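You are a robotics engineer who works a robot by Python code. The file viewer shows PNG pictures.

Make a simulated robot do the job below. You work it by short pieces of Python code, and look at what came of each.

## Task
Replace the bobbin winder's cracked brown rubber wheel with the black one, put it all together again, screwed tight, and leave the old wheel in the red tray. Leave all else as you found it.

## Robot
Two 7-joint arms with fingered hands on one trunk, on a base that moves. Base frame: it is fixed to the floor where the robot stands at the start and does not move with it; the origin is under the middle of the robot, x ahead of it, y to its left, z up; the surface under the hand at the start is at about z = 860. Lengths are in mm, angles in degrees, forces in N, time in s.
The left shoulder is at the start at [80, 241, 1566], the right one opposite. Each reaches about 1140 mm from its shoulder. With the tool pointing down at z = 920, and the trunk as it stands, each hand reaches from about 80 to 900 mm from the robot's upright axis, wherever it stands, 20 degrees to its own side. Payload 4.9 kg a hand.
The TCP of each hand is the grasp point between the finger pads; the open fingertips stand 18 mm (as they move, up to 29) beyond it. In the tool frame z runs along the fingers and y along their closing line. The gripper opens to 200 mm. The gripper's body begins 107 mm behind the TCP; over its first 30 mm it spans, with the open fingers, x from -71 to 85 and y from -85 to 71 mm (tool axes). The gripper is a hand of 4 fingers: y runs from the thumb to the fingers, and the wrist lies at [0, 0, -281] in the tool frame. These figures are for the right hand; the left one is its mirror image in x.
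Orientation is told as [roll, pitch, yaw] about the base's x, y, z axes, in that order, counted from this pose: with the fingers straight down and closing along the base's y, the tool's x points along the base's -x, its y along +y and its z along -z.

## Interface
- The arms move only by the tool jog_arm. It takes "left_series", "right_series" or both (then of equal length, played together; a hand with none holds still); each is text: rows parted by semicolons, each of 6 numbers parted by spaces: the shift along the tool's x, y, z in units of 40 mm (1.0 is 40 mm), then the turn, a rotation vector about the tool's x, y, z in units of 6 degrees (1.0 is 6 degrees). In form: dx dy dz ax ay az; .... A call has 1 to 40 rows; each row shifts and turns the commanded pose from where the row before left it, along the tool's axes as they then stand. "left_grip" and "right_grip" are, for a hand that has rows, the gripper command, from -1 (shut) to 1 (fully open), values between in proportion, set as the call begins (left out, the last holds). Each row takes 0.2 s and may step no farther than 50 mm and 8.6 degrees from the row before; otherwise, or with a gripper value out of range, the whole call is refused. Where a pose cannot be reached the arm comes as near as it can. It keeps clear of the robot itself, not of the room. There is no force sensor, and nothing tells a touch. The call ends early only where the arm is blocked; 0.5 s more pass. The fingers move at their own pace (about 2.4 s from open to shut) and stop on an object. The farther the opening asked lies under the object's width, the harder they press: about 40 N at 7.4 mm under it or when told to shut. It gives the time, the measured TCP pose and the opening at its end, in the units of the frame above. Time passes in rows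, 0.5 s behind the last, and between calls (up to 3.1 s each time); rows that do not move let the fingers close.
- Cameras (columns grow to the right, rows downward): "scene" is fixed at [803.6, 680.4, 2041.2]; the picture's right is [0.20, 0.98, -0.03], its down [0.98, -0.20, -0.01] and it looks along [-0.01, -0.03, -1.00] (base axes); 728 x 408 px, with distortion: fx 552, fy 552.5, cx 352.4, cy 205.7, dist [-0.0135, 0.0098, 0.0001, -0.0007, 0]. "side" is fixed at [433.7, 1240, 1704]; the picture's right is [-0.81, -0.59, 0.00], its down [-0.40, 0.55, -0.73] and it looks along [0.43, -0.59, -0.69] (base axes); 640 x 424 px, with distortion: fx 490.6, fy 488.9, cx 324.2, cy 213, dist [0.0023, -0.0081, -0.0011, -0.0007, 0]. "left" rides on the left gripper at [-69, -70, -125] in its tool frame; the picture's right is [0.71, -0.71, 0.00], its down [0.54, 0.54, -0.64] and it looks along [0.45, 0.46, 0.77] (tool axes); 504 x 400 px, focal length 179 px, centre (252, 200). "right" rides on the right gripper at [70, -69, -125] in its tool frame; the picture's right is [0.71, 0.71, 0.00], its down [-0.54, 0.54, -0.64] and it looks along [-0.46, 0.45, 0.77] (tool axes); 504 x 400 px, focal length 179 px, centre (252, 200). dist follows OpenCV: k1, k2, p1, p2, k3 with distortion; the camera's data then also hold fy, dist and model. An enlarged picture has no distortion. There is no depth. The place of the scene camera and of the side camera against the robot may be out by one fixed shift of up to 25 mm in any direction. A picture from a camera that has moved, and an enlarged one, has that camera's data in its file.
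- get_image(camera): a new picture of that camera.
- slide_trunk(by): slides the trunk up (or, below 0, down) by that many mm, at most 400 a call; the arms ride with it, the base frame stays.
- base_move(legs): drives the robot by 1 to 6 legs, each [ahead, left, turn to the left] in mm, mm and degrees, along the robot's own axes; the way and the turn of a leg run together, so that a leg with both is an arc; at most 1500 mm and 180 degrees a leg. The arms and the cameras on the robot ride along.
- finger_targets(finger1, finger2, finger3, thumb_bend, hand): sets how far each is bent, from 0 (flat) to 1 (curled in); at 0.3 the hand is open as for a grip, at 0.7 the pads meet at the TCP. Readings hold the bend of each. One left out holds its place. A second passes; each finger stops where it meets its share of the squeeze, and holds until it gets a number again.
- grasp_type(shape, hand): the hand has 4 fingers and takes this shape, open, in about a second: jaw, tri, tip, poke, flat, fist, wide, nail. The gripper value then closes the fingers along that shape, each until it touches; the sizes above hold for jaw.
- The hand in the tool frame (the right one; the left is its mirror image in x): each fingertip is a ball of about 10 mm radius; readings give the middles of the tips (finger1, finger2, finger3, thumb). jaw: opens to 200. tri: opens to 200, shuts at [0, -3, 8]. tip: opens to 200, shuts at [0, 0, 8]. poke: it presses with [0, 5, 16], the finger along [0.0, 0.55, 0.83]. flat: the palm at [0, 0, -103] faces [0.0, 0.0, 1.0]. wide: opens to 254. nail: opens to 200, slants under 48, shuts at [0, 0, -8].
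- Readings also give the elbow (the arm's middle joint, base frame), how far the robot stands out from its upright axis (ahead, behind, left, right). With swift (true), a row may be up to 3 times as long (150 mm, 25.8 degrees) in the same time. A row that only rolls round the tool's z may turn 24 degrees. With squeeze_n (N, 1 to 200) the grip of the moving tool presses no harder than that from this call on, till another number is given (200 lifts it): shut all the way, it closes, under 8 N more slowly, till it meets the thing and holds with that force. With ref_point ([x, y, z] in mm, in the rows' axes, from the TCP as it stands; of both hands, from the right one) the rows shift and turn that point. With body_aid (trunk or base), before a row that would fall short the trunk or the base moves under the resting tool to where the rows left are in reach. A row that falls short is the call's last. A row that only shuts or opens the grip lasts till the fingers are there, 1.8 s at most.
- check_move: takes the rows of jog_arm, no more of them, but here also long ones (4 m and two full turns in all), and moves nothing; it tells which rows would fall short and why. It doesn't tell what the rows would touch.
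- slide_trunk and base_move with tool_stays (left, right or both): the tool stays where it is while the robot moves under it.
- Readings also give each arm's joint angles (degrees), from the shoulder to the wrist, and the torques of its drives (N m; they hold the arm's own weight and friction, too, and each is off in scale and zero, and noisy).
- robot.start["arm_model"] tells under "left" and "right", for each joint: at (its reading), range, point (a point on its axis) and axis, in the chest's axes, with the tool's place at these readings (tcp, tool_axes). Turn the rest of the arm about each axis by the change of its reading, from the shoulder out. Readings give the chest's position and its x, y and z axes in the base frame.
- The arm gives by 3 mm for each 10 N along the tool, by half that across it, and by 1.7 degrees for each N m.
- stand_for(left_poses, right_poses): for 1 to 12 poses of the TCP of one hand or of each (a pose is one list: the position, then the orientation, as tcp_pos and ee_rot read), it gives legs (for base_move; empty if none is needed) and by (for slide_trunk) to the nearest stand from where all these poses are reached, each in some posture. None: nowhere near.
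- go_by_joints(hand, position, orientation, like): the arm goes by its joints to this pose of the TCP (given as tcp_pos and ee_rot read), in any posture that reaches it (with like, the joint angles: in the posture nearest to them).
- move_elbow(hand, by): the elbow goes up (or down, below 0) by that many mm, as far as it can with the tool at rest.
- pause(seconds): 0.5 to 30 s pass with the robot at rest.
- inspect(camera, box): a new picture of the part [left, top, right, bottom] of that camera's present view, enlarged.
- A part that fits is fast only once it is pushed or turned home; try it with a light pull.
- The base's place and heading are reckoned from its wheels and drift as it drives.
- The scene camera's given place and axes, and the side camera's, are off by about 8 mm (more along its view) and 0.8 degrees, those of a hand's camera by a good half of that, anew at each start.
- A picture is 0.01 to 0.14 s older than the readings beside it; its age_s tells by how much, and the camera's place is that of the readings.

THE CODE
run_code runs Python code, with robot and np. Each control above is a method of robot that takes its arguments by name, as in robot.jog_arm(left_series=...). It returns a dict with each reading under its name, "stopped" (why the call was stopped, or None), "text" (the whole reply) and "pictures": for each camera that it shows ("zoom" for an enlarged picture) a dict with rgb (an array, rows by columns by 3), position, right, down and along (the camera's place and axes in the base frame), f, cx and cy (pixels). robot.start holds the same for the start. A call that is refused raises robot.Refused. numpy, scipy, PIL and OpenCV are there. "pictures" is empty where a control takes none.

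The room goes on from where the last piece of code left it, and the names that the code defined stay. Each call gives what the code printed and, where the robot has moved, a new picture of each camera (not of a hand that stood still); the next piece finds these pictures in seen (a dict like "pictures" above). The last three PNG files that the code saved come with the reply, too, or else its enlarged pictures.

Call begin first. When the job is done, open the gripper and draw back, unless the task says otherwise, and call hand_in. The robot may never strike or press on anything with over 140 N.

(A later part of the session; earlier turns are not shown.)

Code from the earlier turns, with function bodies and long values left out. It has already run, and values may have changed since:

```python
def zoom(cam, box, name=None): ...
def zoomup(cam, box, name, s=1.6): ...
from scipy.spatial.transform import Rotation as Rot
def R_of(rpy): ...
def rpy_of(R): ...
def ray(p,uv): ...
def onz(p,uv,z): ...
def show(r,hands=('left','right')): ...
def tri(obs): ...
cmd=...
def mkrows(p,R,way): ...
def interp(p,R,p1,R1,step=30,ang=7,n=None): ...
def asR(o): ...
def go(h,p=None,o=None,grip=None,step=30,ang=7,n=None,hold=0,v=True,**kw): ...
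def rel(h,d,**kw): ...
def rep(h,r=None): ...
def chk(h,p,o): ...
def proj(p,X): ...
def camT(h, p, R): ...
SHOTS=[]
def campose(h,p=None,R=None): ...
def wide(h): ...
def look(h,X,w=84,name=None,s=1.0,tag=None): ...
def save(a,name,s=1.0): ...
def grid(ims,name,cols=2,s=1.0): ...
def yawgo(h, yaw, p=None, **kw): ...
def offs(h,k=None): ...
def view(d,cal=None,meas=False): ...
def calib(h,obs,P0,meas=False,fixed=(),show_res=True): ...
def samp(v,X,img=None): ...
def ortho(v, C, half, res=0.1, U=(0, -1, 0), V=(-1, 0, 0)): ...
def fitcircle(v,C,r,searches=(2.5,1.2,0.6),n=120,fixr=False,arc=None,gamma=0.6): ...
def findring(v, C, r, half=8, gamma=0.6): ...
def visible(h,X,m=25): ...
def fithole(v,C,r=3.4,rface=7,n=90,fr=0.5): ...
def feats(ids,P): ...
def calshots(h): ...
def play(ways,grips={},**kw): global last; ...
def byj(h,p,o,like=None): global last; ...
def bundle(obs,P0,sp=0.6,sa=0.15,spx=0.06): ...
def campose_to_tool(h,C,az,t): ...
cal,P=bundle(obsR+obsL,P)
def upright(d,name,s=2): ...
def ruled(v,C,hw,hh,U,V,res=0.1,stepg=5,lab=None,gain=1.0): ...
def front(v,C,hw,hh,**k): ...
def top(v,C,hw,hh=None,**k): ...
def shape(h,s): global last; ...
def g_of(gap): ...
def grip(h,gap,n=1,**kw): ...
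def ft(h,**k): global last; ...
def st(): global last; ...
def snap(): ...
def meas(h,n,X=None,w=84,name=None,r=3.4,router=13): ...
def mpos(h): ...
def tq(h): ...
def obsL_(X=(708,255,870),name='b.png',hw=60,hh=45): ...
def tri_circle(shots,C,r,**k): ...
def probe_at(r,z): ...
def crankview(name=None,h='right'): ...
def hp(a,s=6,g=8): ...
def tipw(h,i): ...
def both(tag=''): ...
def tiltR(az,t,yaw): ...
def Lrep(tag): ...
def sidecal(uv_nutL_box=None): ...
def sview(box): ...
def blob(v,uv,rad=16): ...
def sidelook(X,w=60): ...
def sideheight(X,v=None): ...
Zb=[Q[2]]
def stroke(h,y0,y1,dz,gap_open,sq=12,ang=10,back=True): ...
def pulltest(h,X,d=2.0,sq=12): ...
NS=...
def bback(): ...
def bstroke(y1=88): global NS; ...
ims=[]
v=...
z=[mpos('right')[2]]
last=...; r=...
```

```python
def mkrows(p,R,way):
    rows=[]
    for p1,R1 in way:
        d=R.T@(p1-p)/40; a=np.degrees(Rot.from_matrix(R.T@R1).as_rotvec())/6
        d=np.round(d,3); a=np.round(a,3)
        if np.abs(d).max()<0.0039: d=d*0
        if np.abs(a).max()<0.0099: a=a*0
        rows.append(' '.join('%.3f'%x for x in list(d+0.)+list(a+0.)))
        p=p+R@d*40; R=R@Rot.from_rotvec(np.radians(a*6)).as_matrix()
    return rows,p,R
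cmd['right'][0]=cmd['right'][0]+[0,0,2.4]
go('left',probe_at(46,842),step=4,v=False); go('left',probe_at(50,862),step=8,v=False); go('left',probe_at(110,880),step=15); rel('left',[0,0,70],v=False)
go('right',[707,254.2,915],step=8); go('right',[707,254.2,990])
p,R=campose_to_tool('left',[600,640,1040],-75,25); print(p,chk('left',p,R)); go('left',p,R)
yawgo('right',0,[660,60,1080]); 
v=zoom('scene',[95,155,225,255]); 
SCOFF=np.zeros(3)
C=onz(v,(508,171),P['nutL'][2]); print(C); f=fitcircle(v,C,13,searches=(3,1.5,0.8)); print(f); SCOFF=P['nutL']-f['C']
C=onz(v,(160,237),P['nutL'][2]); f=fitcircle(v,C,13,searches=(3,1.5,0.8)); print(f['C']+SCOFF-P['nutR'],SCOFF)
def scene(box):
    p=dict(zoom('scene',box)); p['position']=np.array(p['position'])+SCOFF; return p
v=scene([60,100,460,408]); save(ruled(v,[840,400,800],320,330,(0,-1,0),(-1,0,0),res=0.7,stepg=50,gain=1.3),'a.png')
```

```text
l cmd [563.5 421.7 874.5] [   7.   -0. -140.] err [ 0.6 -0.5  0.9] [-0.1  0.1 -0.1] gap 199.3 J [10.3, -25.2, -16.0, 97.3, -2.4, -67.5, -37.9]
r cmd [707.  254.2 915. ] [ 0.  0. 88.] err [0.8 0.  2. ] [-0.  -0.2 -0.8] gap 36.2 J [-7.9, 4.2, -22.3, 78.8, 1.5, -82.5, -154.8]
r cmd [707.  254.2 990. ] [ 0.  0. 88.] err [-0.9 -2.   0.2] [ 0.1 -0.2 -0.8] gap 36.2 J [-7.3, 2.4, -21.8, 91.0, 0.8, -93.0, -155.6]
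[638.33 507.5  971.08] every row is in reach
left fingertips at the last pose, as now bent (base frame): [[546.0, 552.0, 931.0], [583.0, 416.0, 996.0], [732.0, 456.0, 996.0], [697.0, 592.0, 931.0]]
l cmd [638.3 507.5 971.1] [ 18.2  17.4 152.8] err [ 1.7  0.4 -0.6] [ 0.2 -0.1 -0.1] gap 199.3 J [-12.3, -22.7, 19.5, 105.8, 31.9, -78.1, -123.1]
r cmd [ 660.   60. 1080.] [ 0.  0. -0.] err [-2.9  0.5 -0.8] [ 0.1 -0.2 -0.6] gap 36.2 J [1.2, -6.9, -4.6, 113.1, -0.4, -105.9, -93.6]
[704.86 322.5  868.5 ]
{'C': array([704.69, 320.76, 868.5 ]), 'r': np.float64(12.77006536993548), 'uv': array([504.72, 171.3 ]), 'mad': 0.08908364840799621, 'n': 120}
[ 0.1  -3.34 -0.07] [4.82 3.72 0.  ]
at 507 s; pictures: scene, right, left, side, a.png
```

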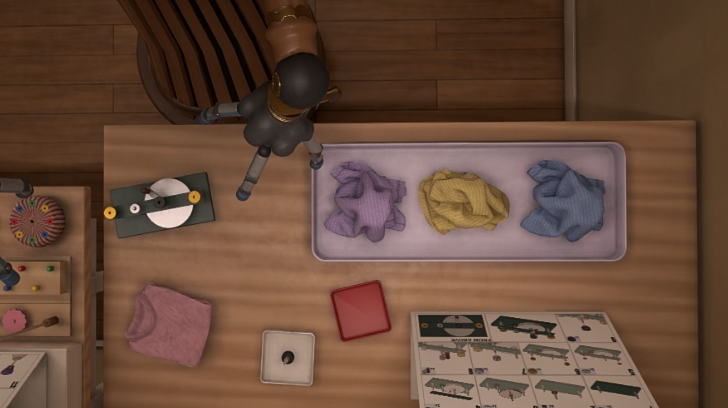

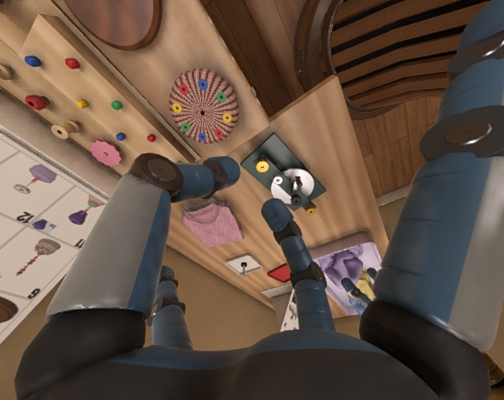

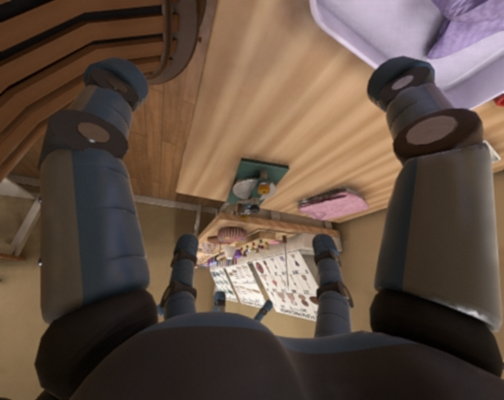

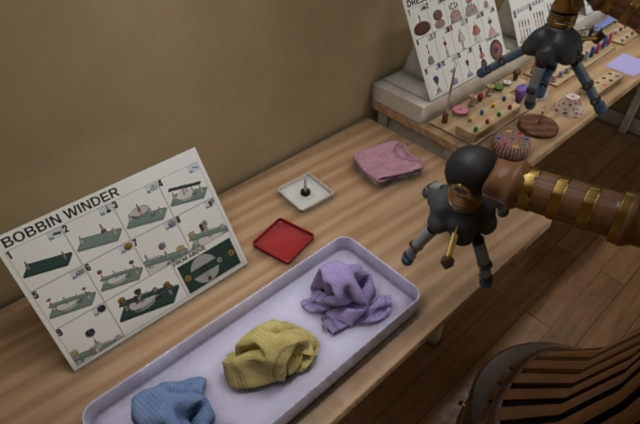

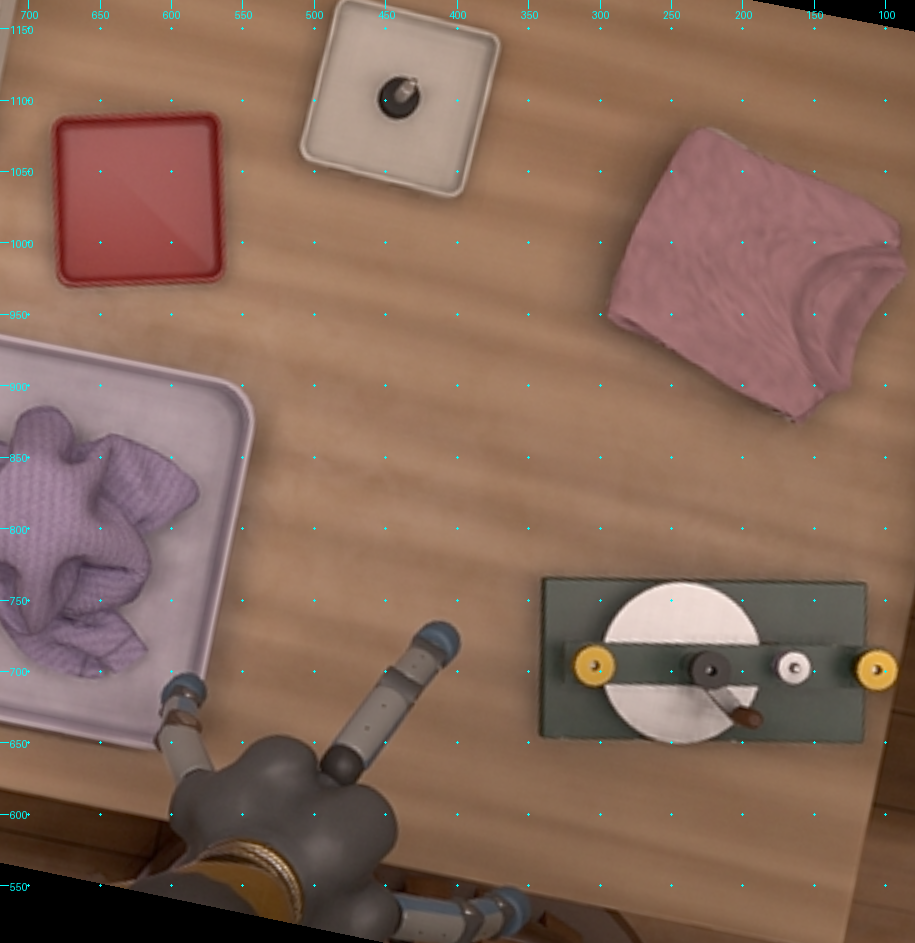

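```python
go('right',[680,180,1000]); 
r=robot.slide_trunk(by=-130,tool_stays='both'); last=r; show(r); print(r['chest position'])
byj('left',[640,520,975],list(rpy_of(cmd['left'][1])),like=last['left_joint angles'])
byj('right',[700,230,985],[0,0,0],like=last['right_joint angles'])
shape('right','jaw'); grip('right',38,6); st(); st()
for X in ([820,225,818],[825,305,818],[825,385,818],[770,445,818],[670,450,860],[590,200,818]): print(X,chk('right',X,[0,0,0]).split('\n')[0])
go('right',[708.4,254.7,930]); st(); P['black'][2]=885.9
meas('right','black',name='a.png'); meas('right','nutL'); meas('right','nutR')
```

```text
r cmd [ 680.  180. 1000.] [ 0.  0. -0.] err [0.5 2.  2.4] [-0.1  0.1 -0.6] gap 36.2 J [-5.9, -3.6, -13.7, 98.8, -0.9, -95.3, -77.5]
t 510.7 stopped None
left [639.8, 507.6, 971.8] [18.1, 17.4, 152.7] gap 199.3 J [-10.5, -23.1, 20.6, 124.1, 32.2, -94.5, -116.0] elb [196.5, 619.8, 1178.1]
right [680.5, 181.9, 1002.3] [0.0, 0.1, -0.6] gap 36.2 J [-9.2, -1.1, -11.0, 114.4, -0.2, -113.3, -76.8] elb [292.3, 95.0, 1159.9]
[214.7, 334.0, 1605.5]
l cmd [640. 520. 975.] [ 18.2  17.4 152.8] err [-0.3 -0.1  0. ] [ 0.1 -0.1 -0.1] gap 199.3 J [-10.1, -22.9, 22.3, 124.3, 33.0, -95.8, -117.3]
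r cmd [700. 230. 985.] [0. 0. 0.] err [ 0.5  0.5 -0.1] [0.  0.2 0. ] gap 36.2 J [-12.2, 2.5, -14.0, 108.1, 0.7, -110.6, -71.0]
r gap 37.6 [0.63, 0.63, 0.63, 0.63] [[28.2, -0.2, 8.0], [0.1, 28.1, 8.2], [-29.4, -0.3, 8.1], [0.1, -28.6, 8.0]]
[820, 225, 818] every row is in reach
[825, 305, 818] every row is in reach
[825, 385, 818] every row is in reach
[770, 445, 818] every row is in reach
[670, 450, 860] every row is in reach
[590, 200, 818] every row is in reach
r cmd [708.4 254.7 930. ] [0. 0. 0.] err [ 1.1 -0.9 -1.3] [0.  0.2 0. ] gap 37.6 J [-13.6, 3.2, -15.2, 99.5, 0.9, -102.7, -68.4]
black seen-known [-0.67  1.07] r 3.39 mad 0.02
nutL seen-known [-0.04  1.  ] r 3.38 mad 0.01
nutR seen-known [0.21 0.59] r 3.36 mad 0.02
at 521 s; pictures: scene, right, left, side, a.png
```

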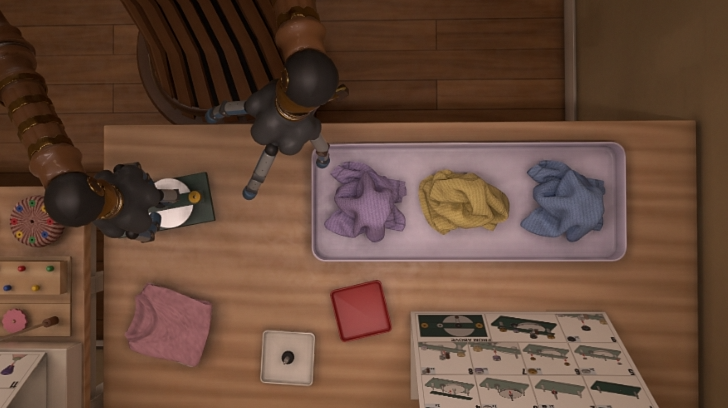

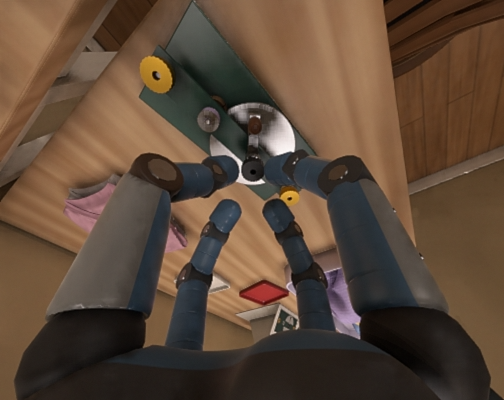

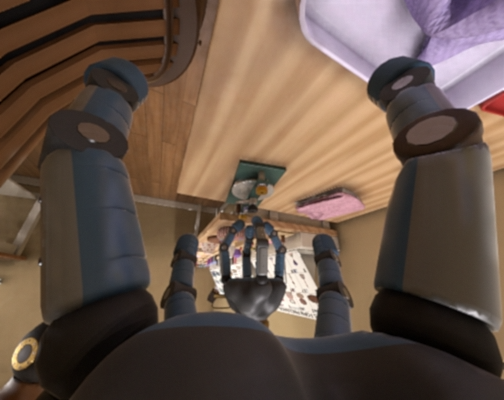

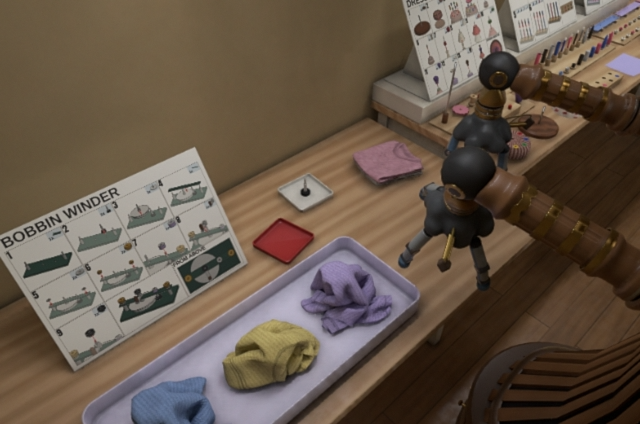

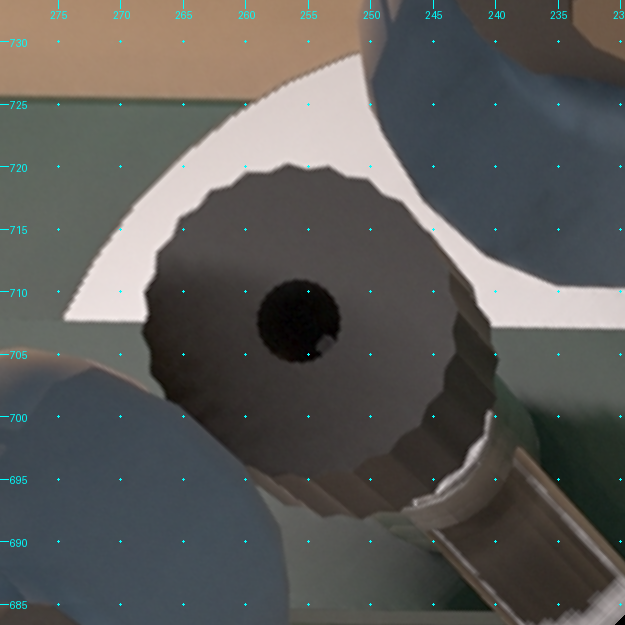

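```python
go('right',[708.0,255.5,900],step=10,v=False); go('right',[708.0,255.5,889.3],step=4); st()
f=meas('right','black'); off=(cmd['right'][0]-f['C'])[:2]; print('axis-nut',off)
if np.linalg.norm(off)>0.4: rel('right',[-off[0],-off[1],0])
grip('right',15,3,squeeze_n=12); st(); rep('right'); print(last['right_fingertips']); meas('right','black')
HB=cmd['right'][0].copy()
rel('right',[0,0,12],step=2); rel('right',[0,0,25],step=8); print(last['right_fingertips'],last['right_finger_gap'])
a=look('right',cmd['right'][0]-[0,0,10],84)['rgb']; b=look('left',cmd['right'][0]-[0,0,25],84)['rgb'][::-1,::-1]
grid([a,b],'a.png',s=1.2)
```

```text
r cmd [708.  255.5 889.3] [0. 0. 0.] err [-0.1  1.2 -0.3] [0.  0.2 0. ] gap 37.6 J [-13.7, 2.8, -15.3, 94.4, 0.8, -97.2, -68.4]
black seen-known [-1.28  0.29] r 3.38 mad 0.02
axis-nut [0.92 0.57]
r cmd [707.1 255.  889.3] [0. 0. 0.] err [-0.3 -1.1  0.6] [ 0.   0.2 -0.1] gap 37.6 J [-13.6, 2.6, -15.2, 94.5, 0.7, -97.1, -68.5]
r gap 21.9 [0.67, 0.67, 0.67, 0.66] [[18.8, 0.3, 6.8], [0.5, 19.2, 7.2], [-19.4, -0.1, 6.7], [-0.2, -18.4, 7.4]]
r cmd [707.1 255.  889.3] [0. 0. 0.] err [ 0.  -1.   0.6] [0.  0.2 0. ] gap 21.9 J [-13.6, 2.6, -15.3, 94.5, 0.7, -97.1, -68.5]
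[[18.8, 0.3, 6.8], [0.5, 19.2, 7.2], [-19.4, -0.1, 6.7], [-0.2, -18.4, 7.4]]
black seen-known [-0.6   0.82] r 3.42 mad 0.02
r cmd [707.1 255.  901.3] [0. 0. 0.] err [-0.5 -0.3 -1. ] [0.  0.2 0. ] gap 21.9 J [-13.6, 2.7, -15.3, 96.2, 0.8, -98.8, -68.4]
r cmd [707.1 255.  926.3] [0. 0. 0.] err [-1.5  0.8 -0.8] [0.  0.1 0. ] gap 22.0 J [-13.6, 2.8, -15.3, 99.6, 0.8, -102.3, -68.3]
[[18.8, 0.3, 6.8], [0.4, 19.2, 7.0], [-19.4, -0.1, 6.7], [-0.4, -19.2, 7.4]] 22.0
at 530 s; pictures: scene, right, side, a.png
```

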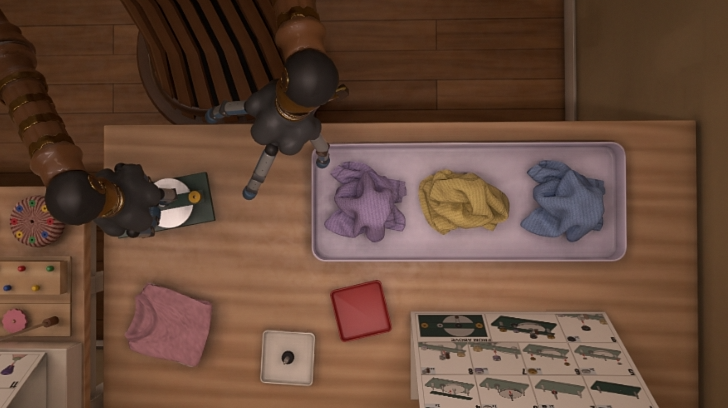

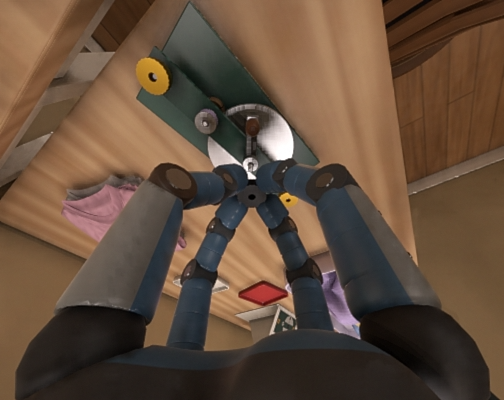

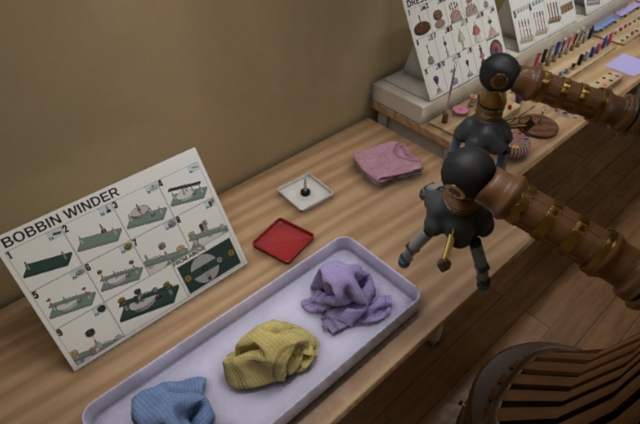

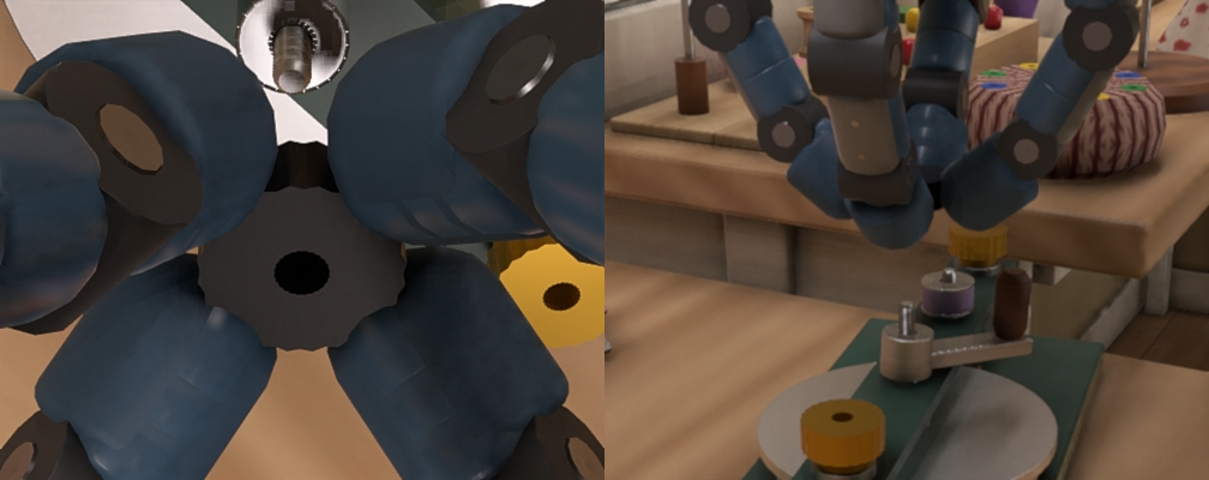

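```python
def held(h,zt,r=3.4,w=84):
    # position of a held part's top hole in the tool frame, for a given height under the TCP
    X=cmd[h][0]+[0,0,-zt]; d=look(h,X,w); v=view(d); f=fithole(v,X,r)
    if f is None: return None
    return (cmd[h][1].T@(f['C']-cmd[h][0])).round(2), round(f['r'],2)
print(held('right',3))
go('right',[825,305,930]); go('right',[825,305,830],step=20)
for z in (822,820,818.5,817):
    go('right',[825,305,z],step=2); print(tq('right'),held('right',3),last['right_fingertips'][1])
save(look('left',[825,305,810],84)['rgb'][::-1,::-1].copy(),'a.png',1.5)
```

```text
(array([-0.25,  0.34,  3.  ]), np.float64(3.43))
r cmd [825. 305. 930.] [0. 0. 0.] err [-3.3 -1.3 -0.3] [-0.1  0.2  0. ] gap 21.7 J [-17.1, 19.8, -16.2, 78.5, 5.5, -97.7, -64.4]
r cmd [825. 305. 830.] [0. 0. 0.] err [ 0.4 -0.4  0.5] [-0.1  0.3  0. ] gap 21.7 J [-18.1, 21.6, -16.6, 62.1, 6.1, -83.0, -64.6]
r cmd [825. 305. 822.] [0. 0. 0.] err [ 0.6 -0.2  0.1] [0.  0.2 0. ] gap 21.0 J [-18.3, 21.8, -16.6, 60.5, 6.2, -81.6, -64.5]
[-0.93, 21.74, 1.37, 15.13, 0.04, 0.05, 0.29] (array([-0.39,  0.29,  3.  ]), np.float64(3.21)) [0.4, 19.2, 7.0]
r cmd [825. 305. 820.] [0. 0. 0.] err [ 0.5 -0.5  2. ] [0.  0.2 0. ] gap 21.0 J [-18.4, 22.0, -16.6, 60.2, 6.2, -81.4, -64.6]
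[-0.82, 20.92, 1.27, 15.21, 0.05, -0.12, 0.29] (array([-0.36,  0.3 ,  3.  ]), np.float64(3.21)) [0.4, 19.2, 7.0]
r cmd [825.  305.  818.5] [0. 0. 0.] err [ 1.3 -1.2  0.9] [-0.1  0.2 -0.1] gap 21.0 J [-18.4, 22.0, -16.6, 59.8, 6.2, -81.2, -64.5]
[-1.29, 20.83, 0.97, 15.02, 0.01, -0.04, 0.29] (array([-0.21,  0.34,  3.  ]), np.float64(3.23)) [0.4, 19.2, 7.0]
r cmd [825. 305. 817.] [0. 0. 0.] err [ 1.4 -1.2  2.1] [-0.1  0.1 -0.1] gap 21.3 J [-18.4, 22.1, -16.6, 59.7, 6.2, -81.0, -64.5]
[-1.47, 19.96, 0.91, 12.69, 0.21, 0.2, 0.26] (array([-0.22,  0.42,  3.  ]), np.float64(3.23)) [0.4, 19.2, 7.0]
at 536 s; pictures: scene, right, side, a.png
```

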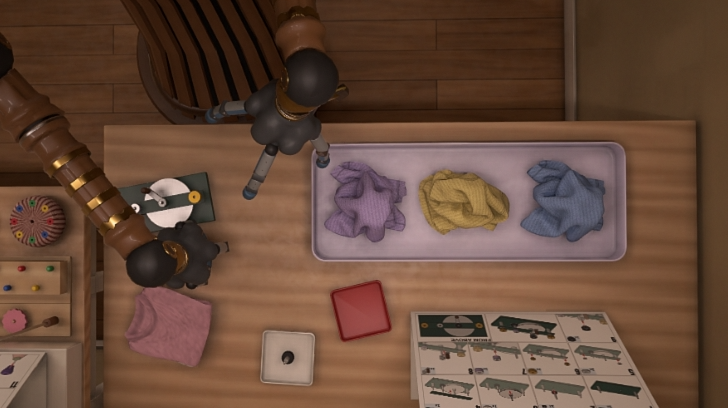

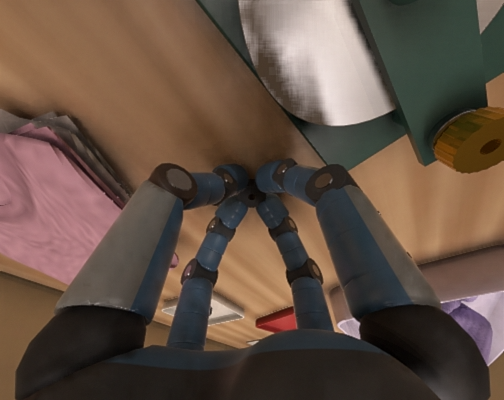

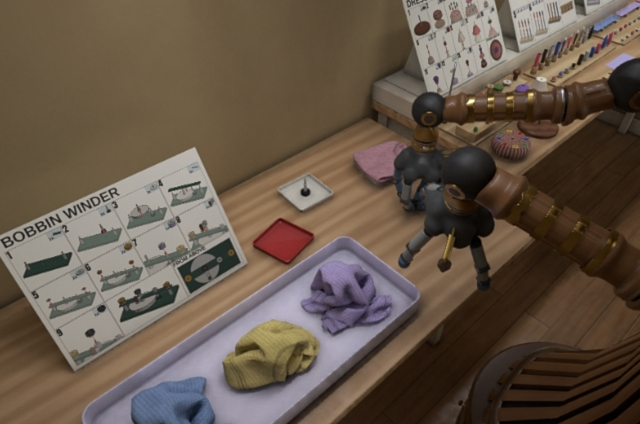

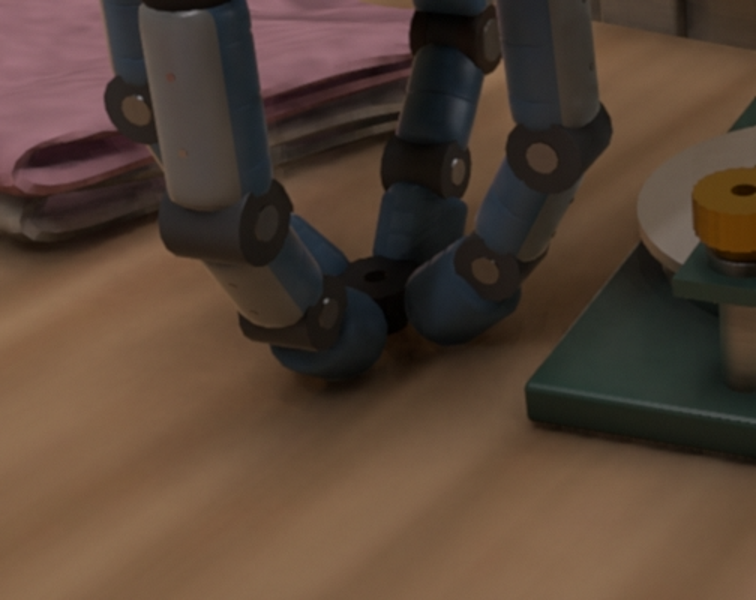

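```python
go('right',[825,305,818.8],v=False); grip('right',36,2); rel('right',[0,0,30],step=8,v=False); st()
LAY={}
X=np.array([825,305,815.7]); f=meas('right','laid black',X); LAY['black']=f['C']; a=top(view(SHOTS[-1]),X,20,res=0.1,gain=1.5)
rel('right',[0,0,90]); shape('right','tip'); grip('right',32,3)
yawgo('right',44,[708.4,254.7,940]); go('right',[708.4,254.7,905],step=15); st()
d=look('right',[708.4,254.7,867],84); b=top(view(d),[708.4,254.7,867],14,res=0.04,gain=1.3)
d=look('right',[690,240,860],120); c=top(view(d),[690,240,859.5],35,res=0.1,gain=1.3)
save(a,'a.png'); save(b,'b.png'); save(c,'c.png')
meas('right','nutR'); 
```

```text
r gap 36.0 [0.68, 0.69, 0.68, 0.63] [[19.1, -0.3, 3.7], [-0.2, 18.2, 3.0], [-19.0, -0.2, 3.7], [-0.1, -20.8, 3.5]]
laid black seen-known [ 0.74 -0.58] r 3.32 mad 0.07
r cmd [825.  305.  938.8] [0. 0. 0.] err [-0.3  1.  -0.4] [-0.1  0.   0. ] gap 35.9 J [-16.7, 20.1, -16.6, 79.5, 5.7, -98.7, -64.2]
r gap 33.2 [0.0, 0.64, 0.0, 0.63] [[145.7, 0.8, -13.0], [0.4, 26.4, 7.9], [-146.1, 0.5, -12.9], [-0.5, -25.8, 8.9]]
r cmd [708.4 254.7 940. ] [ 0.  0. 44.] err [ 0.3  0.4 -1.4] [ 0.2 -0.1 -0.1] gap 33.0 J [-8.0, 3.2, -21.2, 101.0, 1.4, -103.7, -111.9]
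r cmd [708.4 254.7 905. ] [ 0.  0. 44.] err [-1.3  0.5  0.1] [ 0.1 -0.  -0.3] gap 33.0 J [-8.0, 2.8, -21.2, 96.8, 1.2, -99.2, -112.0]
at 550 s; pictures: scene, right, side, a.png, b.png, c.png
```

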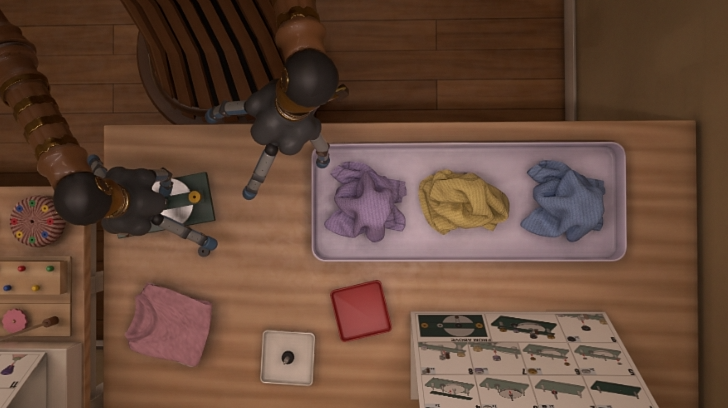

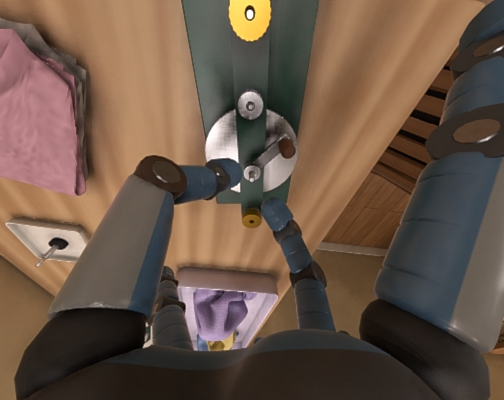

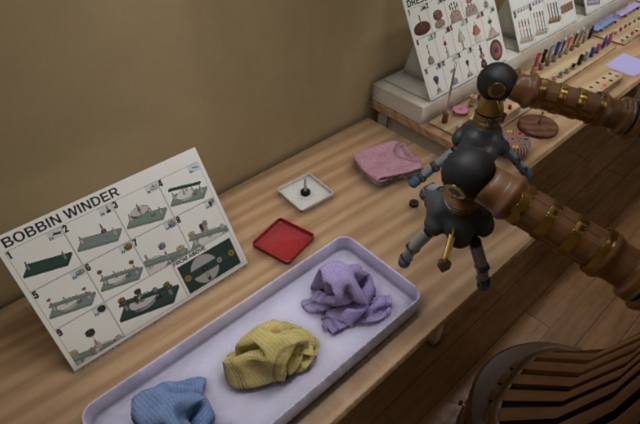

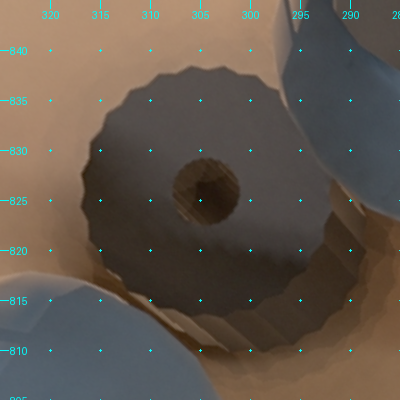

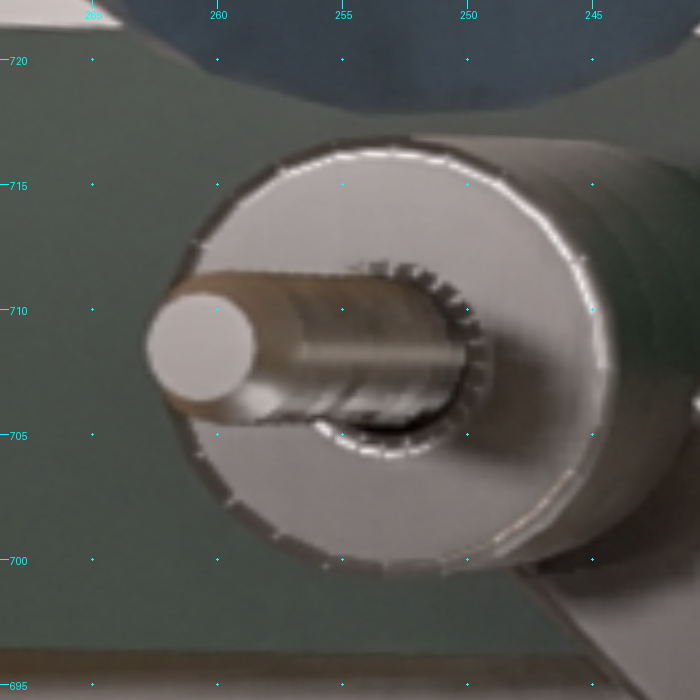

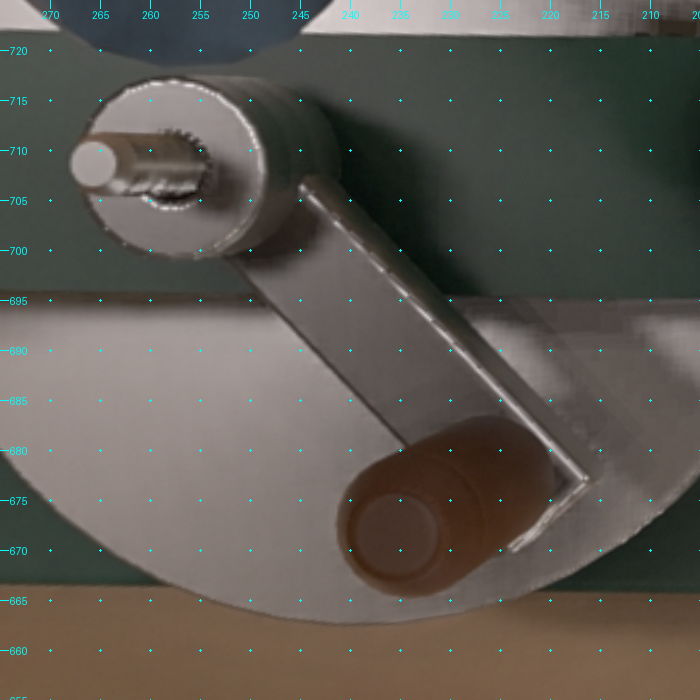

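```python
print(rep('right')); 
go('right',[708.7,254.3,880],step=8,v=False); go('right',[708.7,254.3,869.0],step=4); st()
d=look('right',[708.4,254.7,866],84); f=fitcircle(view(d),[708.3,254,866.2],8.8,searches=(1.5,0.8,0.5)); print(f)
save(top(view(d),[708.4,254.7,866.2],25,res=0.08,gain=1.3),'a.png')
save(look('left',[708,255,862],84)['rgb'][::-1,::-1].copy(),'b.png',1.5)
```

```text
r cmd [708.4 254.7 905. ] [ 0.  0. 44.] err [-1.2  0.5  0.2] [ 0.2 -0.1 -0.3] gap 33.0 J [-8.0, 2.8, -21.2, 96.8, 1.1, -99.2, -112.0]
None
r cmd [708.7 254.3 869. ] [ 0.  0. 44.] err [-0.   0.2  0.6] [ 0.1 -0.  -0.3] gap 33.0 J [-8.0, 2.8, -21.1, 91.7, 1.1, -94.1, -112.2]
{'C': array([707.  , 255.19, 866.2 ]), 'r': np.float64(8.762774368067204), 'uv': array([263.2 , 201.08]), 'mad': 0.15900284215516614, 'n': 120}
at 553 s; pictures: scene, right, side, a.png, b.png
```

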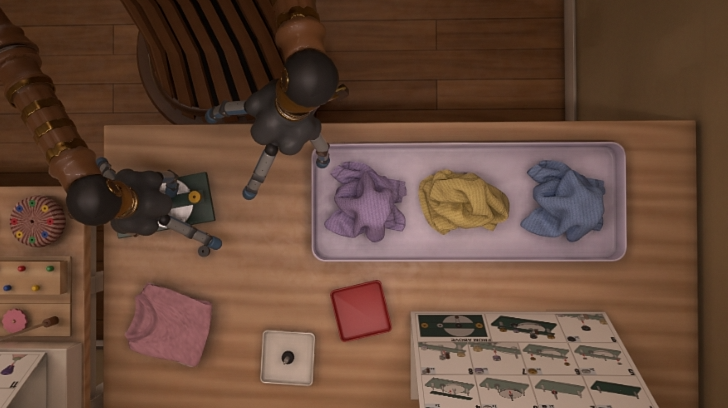

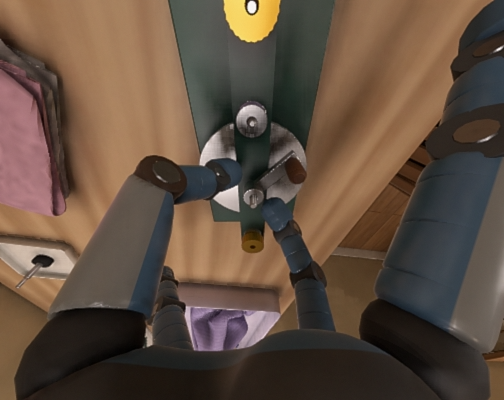

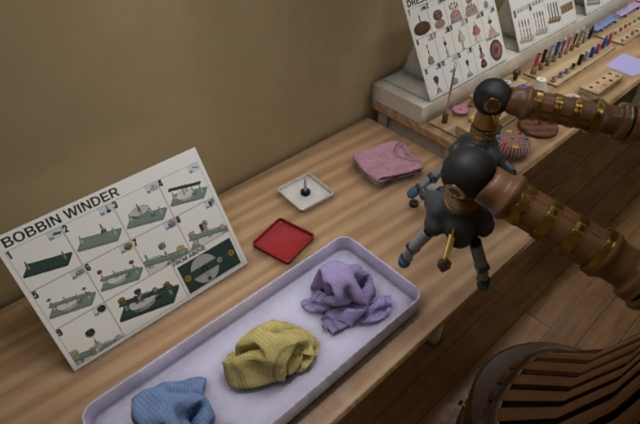

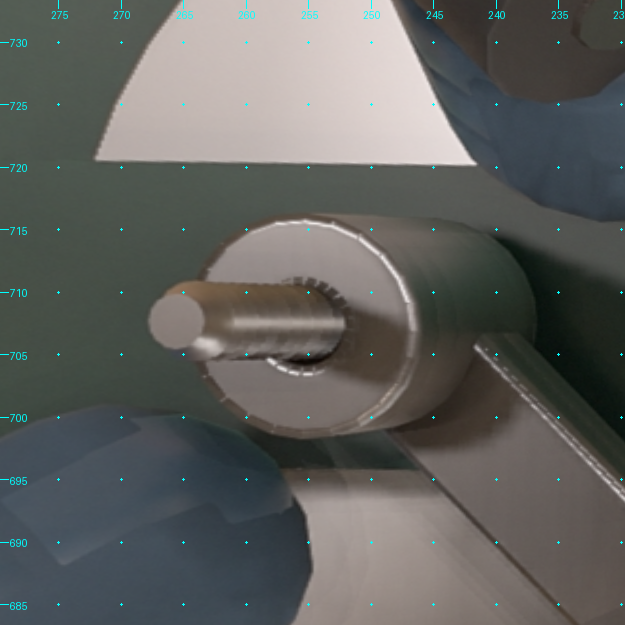

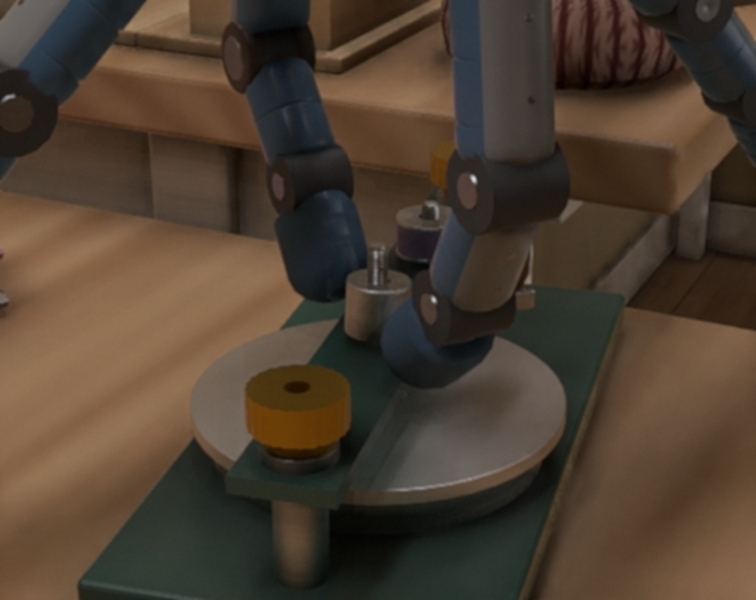

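```python
go('right',[707.4,255.0,868.5]); grip('right',8,3,squeeze_n=20); st(); rep('right'); print(last['right_fingertips'],tq('right'))
ims=[]
def pair(X,w=84):
    ims.append(look('right',X,w)['rgb']); ims.append(look('left',X,w)['rgb'][::-1,::-1])
pair([700,248,865],100)
rel('right',[0,0,4],step=1); print(tq('right')); pair([700,248,865],100)
grid(ims,'a.png',s=1.2)
```

```text
r cmd [707.4 255.  868.5] [ 0.  0. 44.] err [-0.5 -0.1 -0.5] [ 0.2 -0.1 -0.3] gap 32.9 J [-8.0, 2.5, -21.1, 91.9, 1.0, -94.1, -112.1]
r gap 18.7 [0.2, 0.69, 0.19, 0.66] [[126.0, -0.2, 1.3], [-0.7, 14.7, 6.3], [-125.1, -0.1, 2.5], [0.2, -16.5, 5.5]]
r cmd [707.4 255.  868.5] [ 0.  0. 44.] err [-0.3 -0.3 -0.7] [ 0.1 -0.  -0.3] gap 18.7 J [-8.0, 2.6, -21.1, 91.9, 1.0, -94.1, -112.1]
[[116.5, -0.5, 5.7], [-0.7, 14.7, 6.3], [-116.2, -0.3, 5.7], [0.2, -16.5, 5.5]] [-1.02, 13.81, -0.05, 16.28, 0.15, 0.17, 0.27]
r cmd [707.4 255.  872.5] [ 0.  0. 44.] err [-1.5 -0.2  0.1] [ 0.1 -0.1 -0.3] gap 17.1 J [-8.0, 2.5, -21.1, 92.5, 1.0, -94.5, -112.1]
[-0.77, 13.61, -0.12, 15.74, 0.23, -0.29, 0.26]
at 556 s; pictures: scene, right, side, a.png
```

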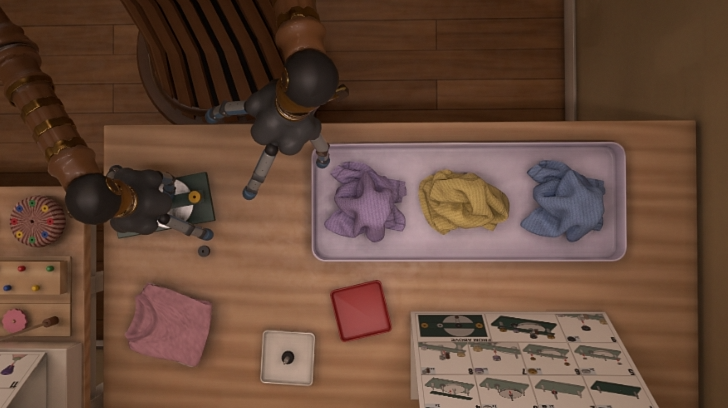

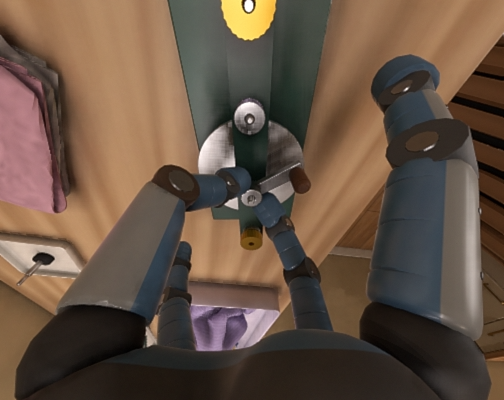

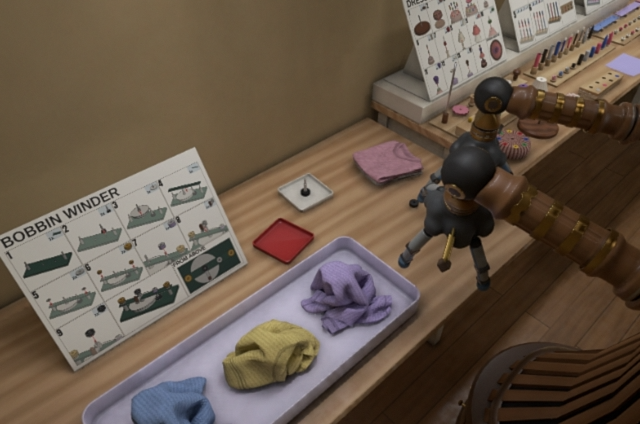

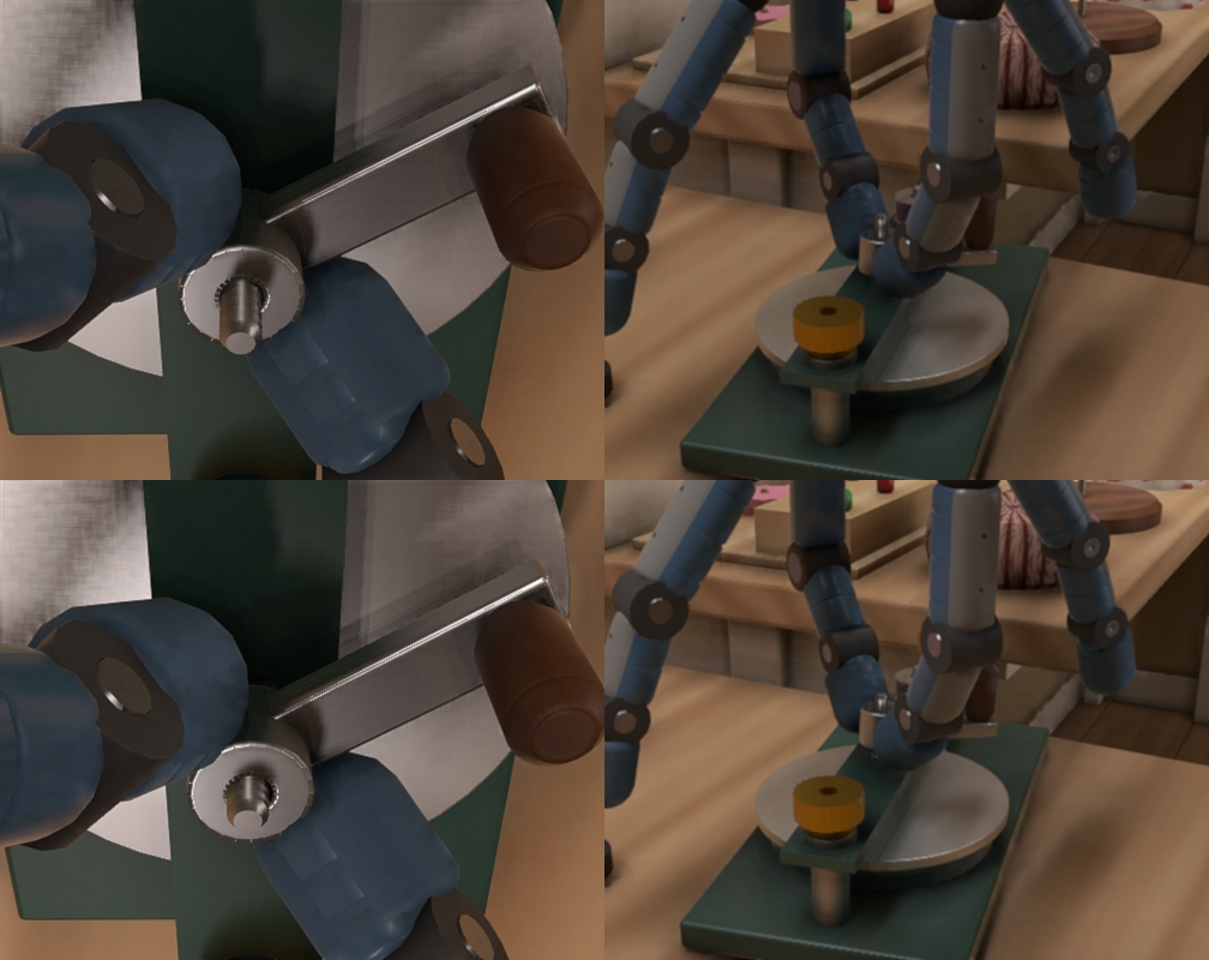

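```python
rel('right',[0,0,26],step=2); print(last['right_fingertips']); ims=[]; pair([700,248,885],100)
rel('right',[0,0,30],step=8,v=False)
yawgo('right',80,[600,250,925],step=15); print(chk('right',[590,250,820],[0,0,88]))
yawgo('right',88,[590,250,835],step=15); pair([586,240,825],100)
grid(ims,'a.png',s=1.2)
```

```text
r cmd [707.4 255.  898.5] [ 0.  0. 44.] err [ 0.7 -0.1  0. ] [ 0.2 -0.1 -0.3] gap 17.1 J [-8.0, 2.7, -21.1, 96.0, 1.1, -98.2, -112.0]
[[114.9, -0.3, 5.9], [1.1, 15.3, 6.7], [-116.2, -0.3, 5.7], [0.0, -14.8, 6.1]]
r cmd [600. 250. 925.] [ 0.  0. 80.] err [ 1.7  0.1 -0.5] [0.1 0.2 0.2] gap 17.1 J [-10.3, -10.6, -19.4, 112.2, -3.4, -102.1, -149.0]
every row is in reach
right fingertips at the last pose, as now bent (base frame): [[586.0, 135.0, 814.0], [575.0, 250.0, 813.0], [594.0, 366.0, 814.0], [605.0, 249.0, 814.0]]
r cmd [590. 250. 835.] [ 0.  0. 88.] err [ 0.2 -0.8 -0.6] [ 0.1  0.2 -0.1] gap 17.1 J [-11.8, -11.8, -17.7, 101.0, -3.4, -89.8, -156.2]
at 564 s; pictures: scene, right, side, a.png
```

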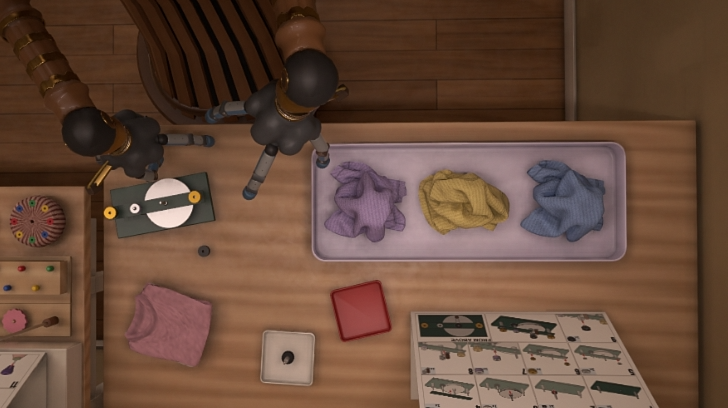

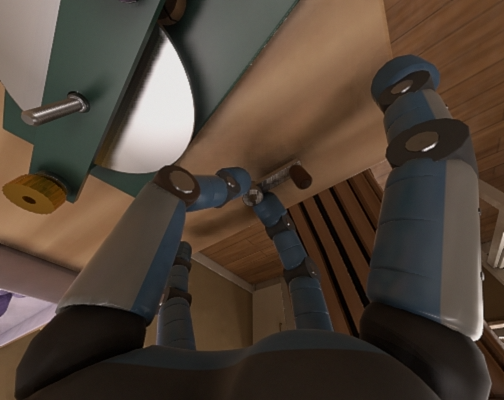

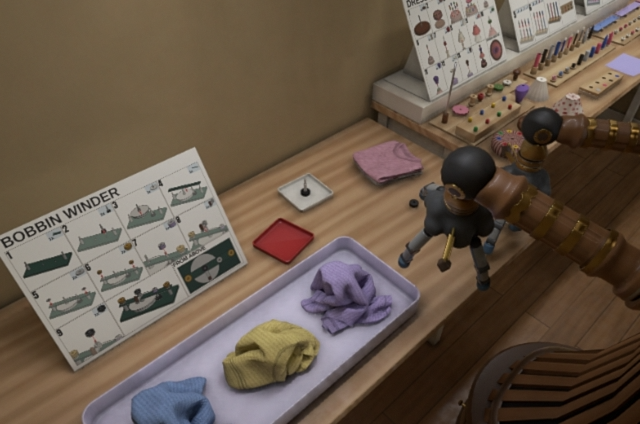

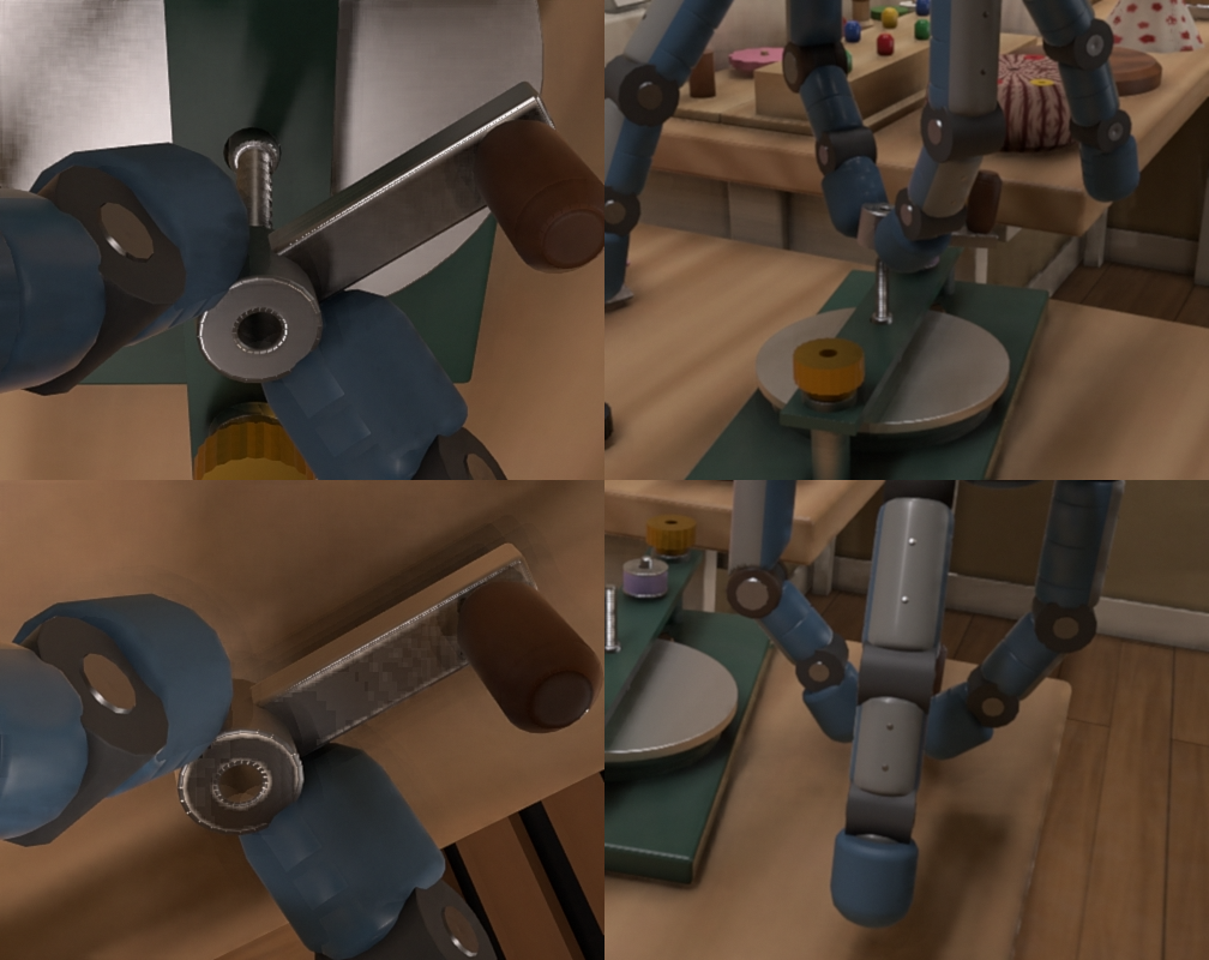

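```python
ims=[]
for z in (824,821,819):
    go('right',[590,250,z],step=3); print(tq('right'),last['right_fingertips'])
    ims.append(look('right',[586,240,815],100)['rgb'])
grip('right',32,2); st(); ims.append(look('right',[586,240,815],100)['rgb'])
grid(ims,'a.png',s=1.1)
```

```text
r cmd [590. 250. 824.] [ 0.  0. 88.] err [-0.2  0.1  0.1] [ 0.1  0.2 -0.1] gap 17.1 J [-11.9, -11.7, -17.6, 99.4, -3.4, -88.3, -156.1]
[-0.81, 7.41, -0.96, 15.87, 0.06, 0.19, 0.26] [[114.9, -0.3, 5.9], [-0.2, 15.5, 7.4], [-116.2, -0.3, 5.7], [0.0, -14.8, 6.1]]
r cmd [590. 250. 821.] [ 0.  0. 88.] err [-2.  -0.9  0.7] [ 0.1  0.1 -0.1] gap 17.1 J [-11.9, -11.7, -17.6, 99.0, -3.4, -87.8, -156.2]
[-0.61, 8.27, -0.22, 15.92, 0.16, 0.01, 0.24] [[114.9, -0.3, 5.9], [-0.2, 15.5, 7.4], [-116.2, -0.3, 5.7], [0.0, -14.8, 6.1]]
r cmd [590. 250. 819.] [ 0.  0. 88.] err [-1.2 -1.2 -0.1] [ 0.1  0.1 -0.1] gap 17.1 J [-11.9, -11.6, -17.6, 98.7, -3.4, -87.7, -156.1]
[-0.86, 7.83, -1.27, 15.71, 0.07, 0.15, 0.28] [[114.9, -0.3, 5.9], [-0.2, 15.5, 7.4], [-116.2, -0.3, 5.7], [0.0, -14.8, 6.1]]
r gap 31.6 [0.0, 0.64, 0.0, 0.64] [[142.8, 0.0, -10.3], [0.3, 25.2, 8.0], [-142.8, 0.2, -11.6], [-0.1, -24.6, 7.5]]
at 569 s; pictures: scene, right, side, a.png
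```

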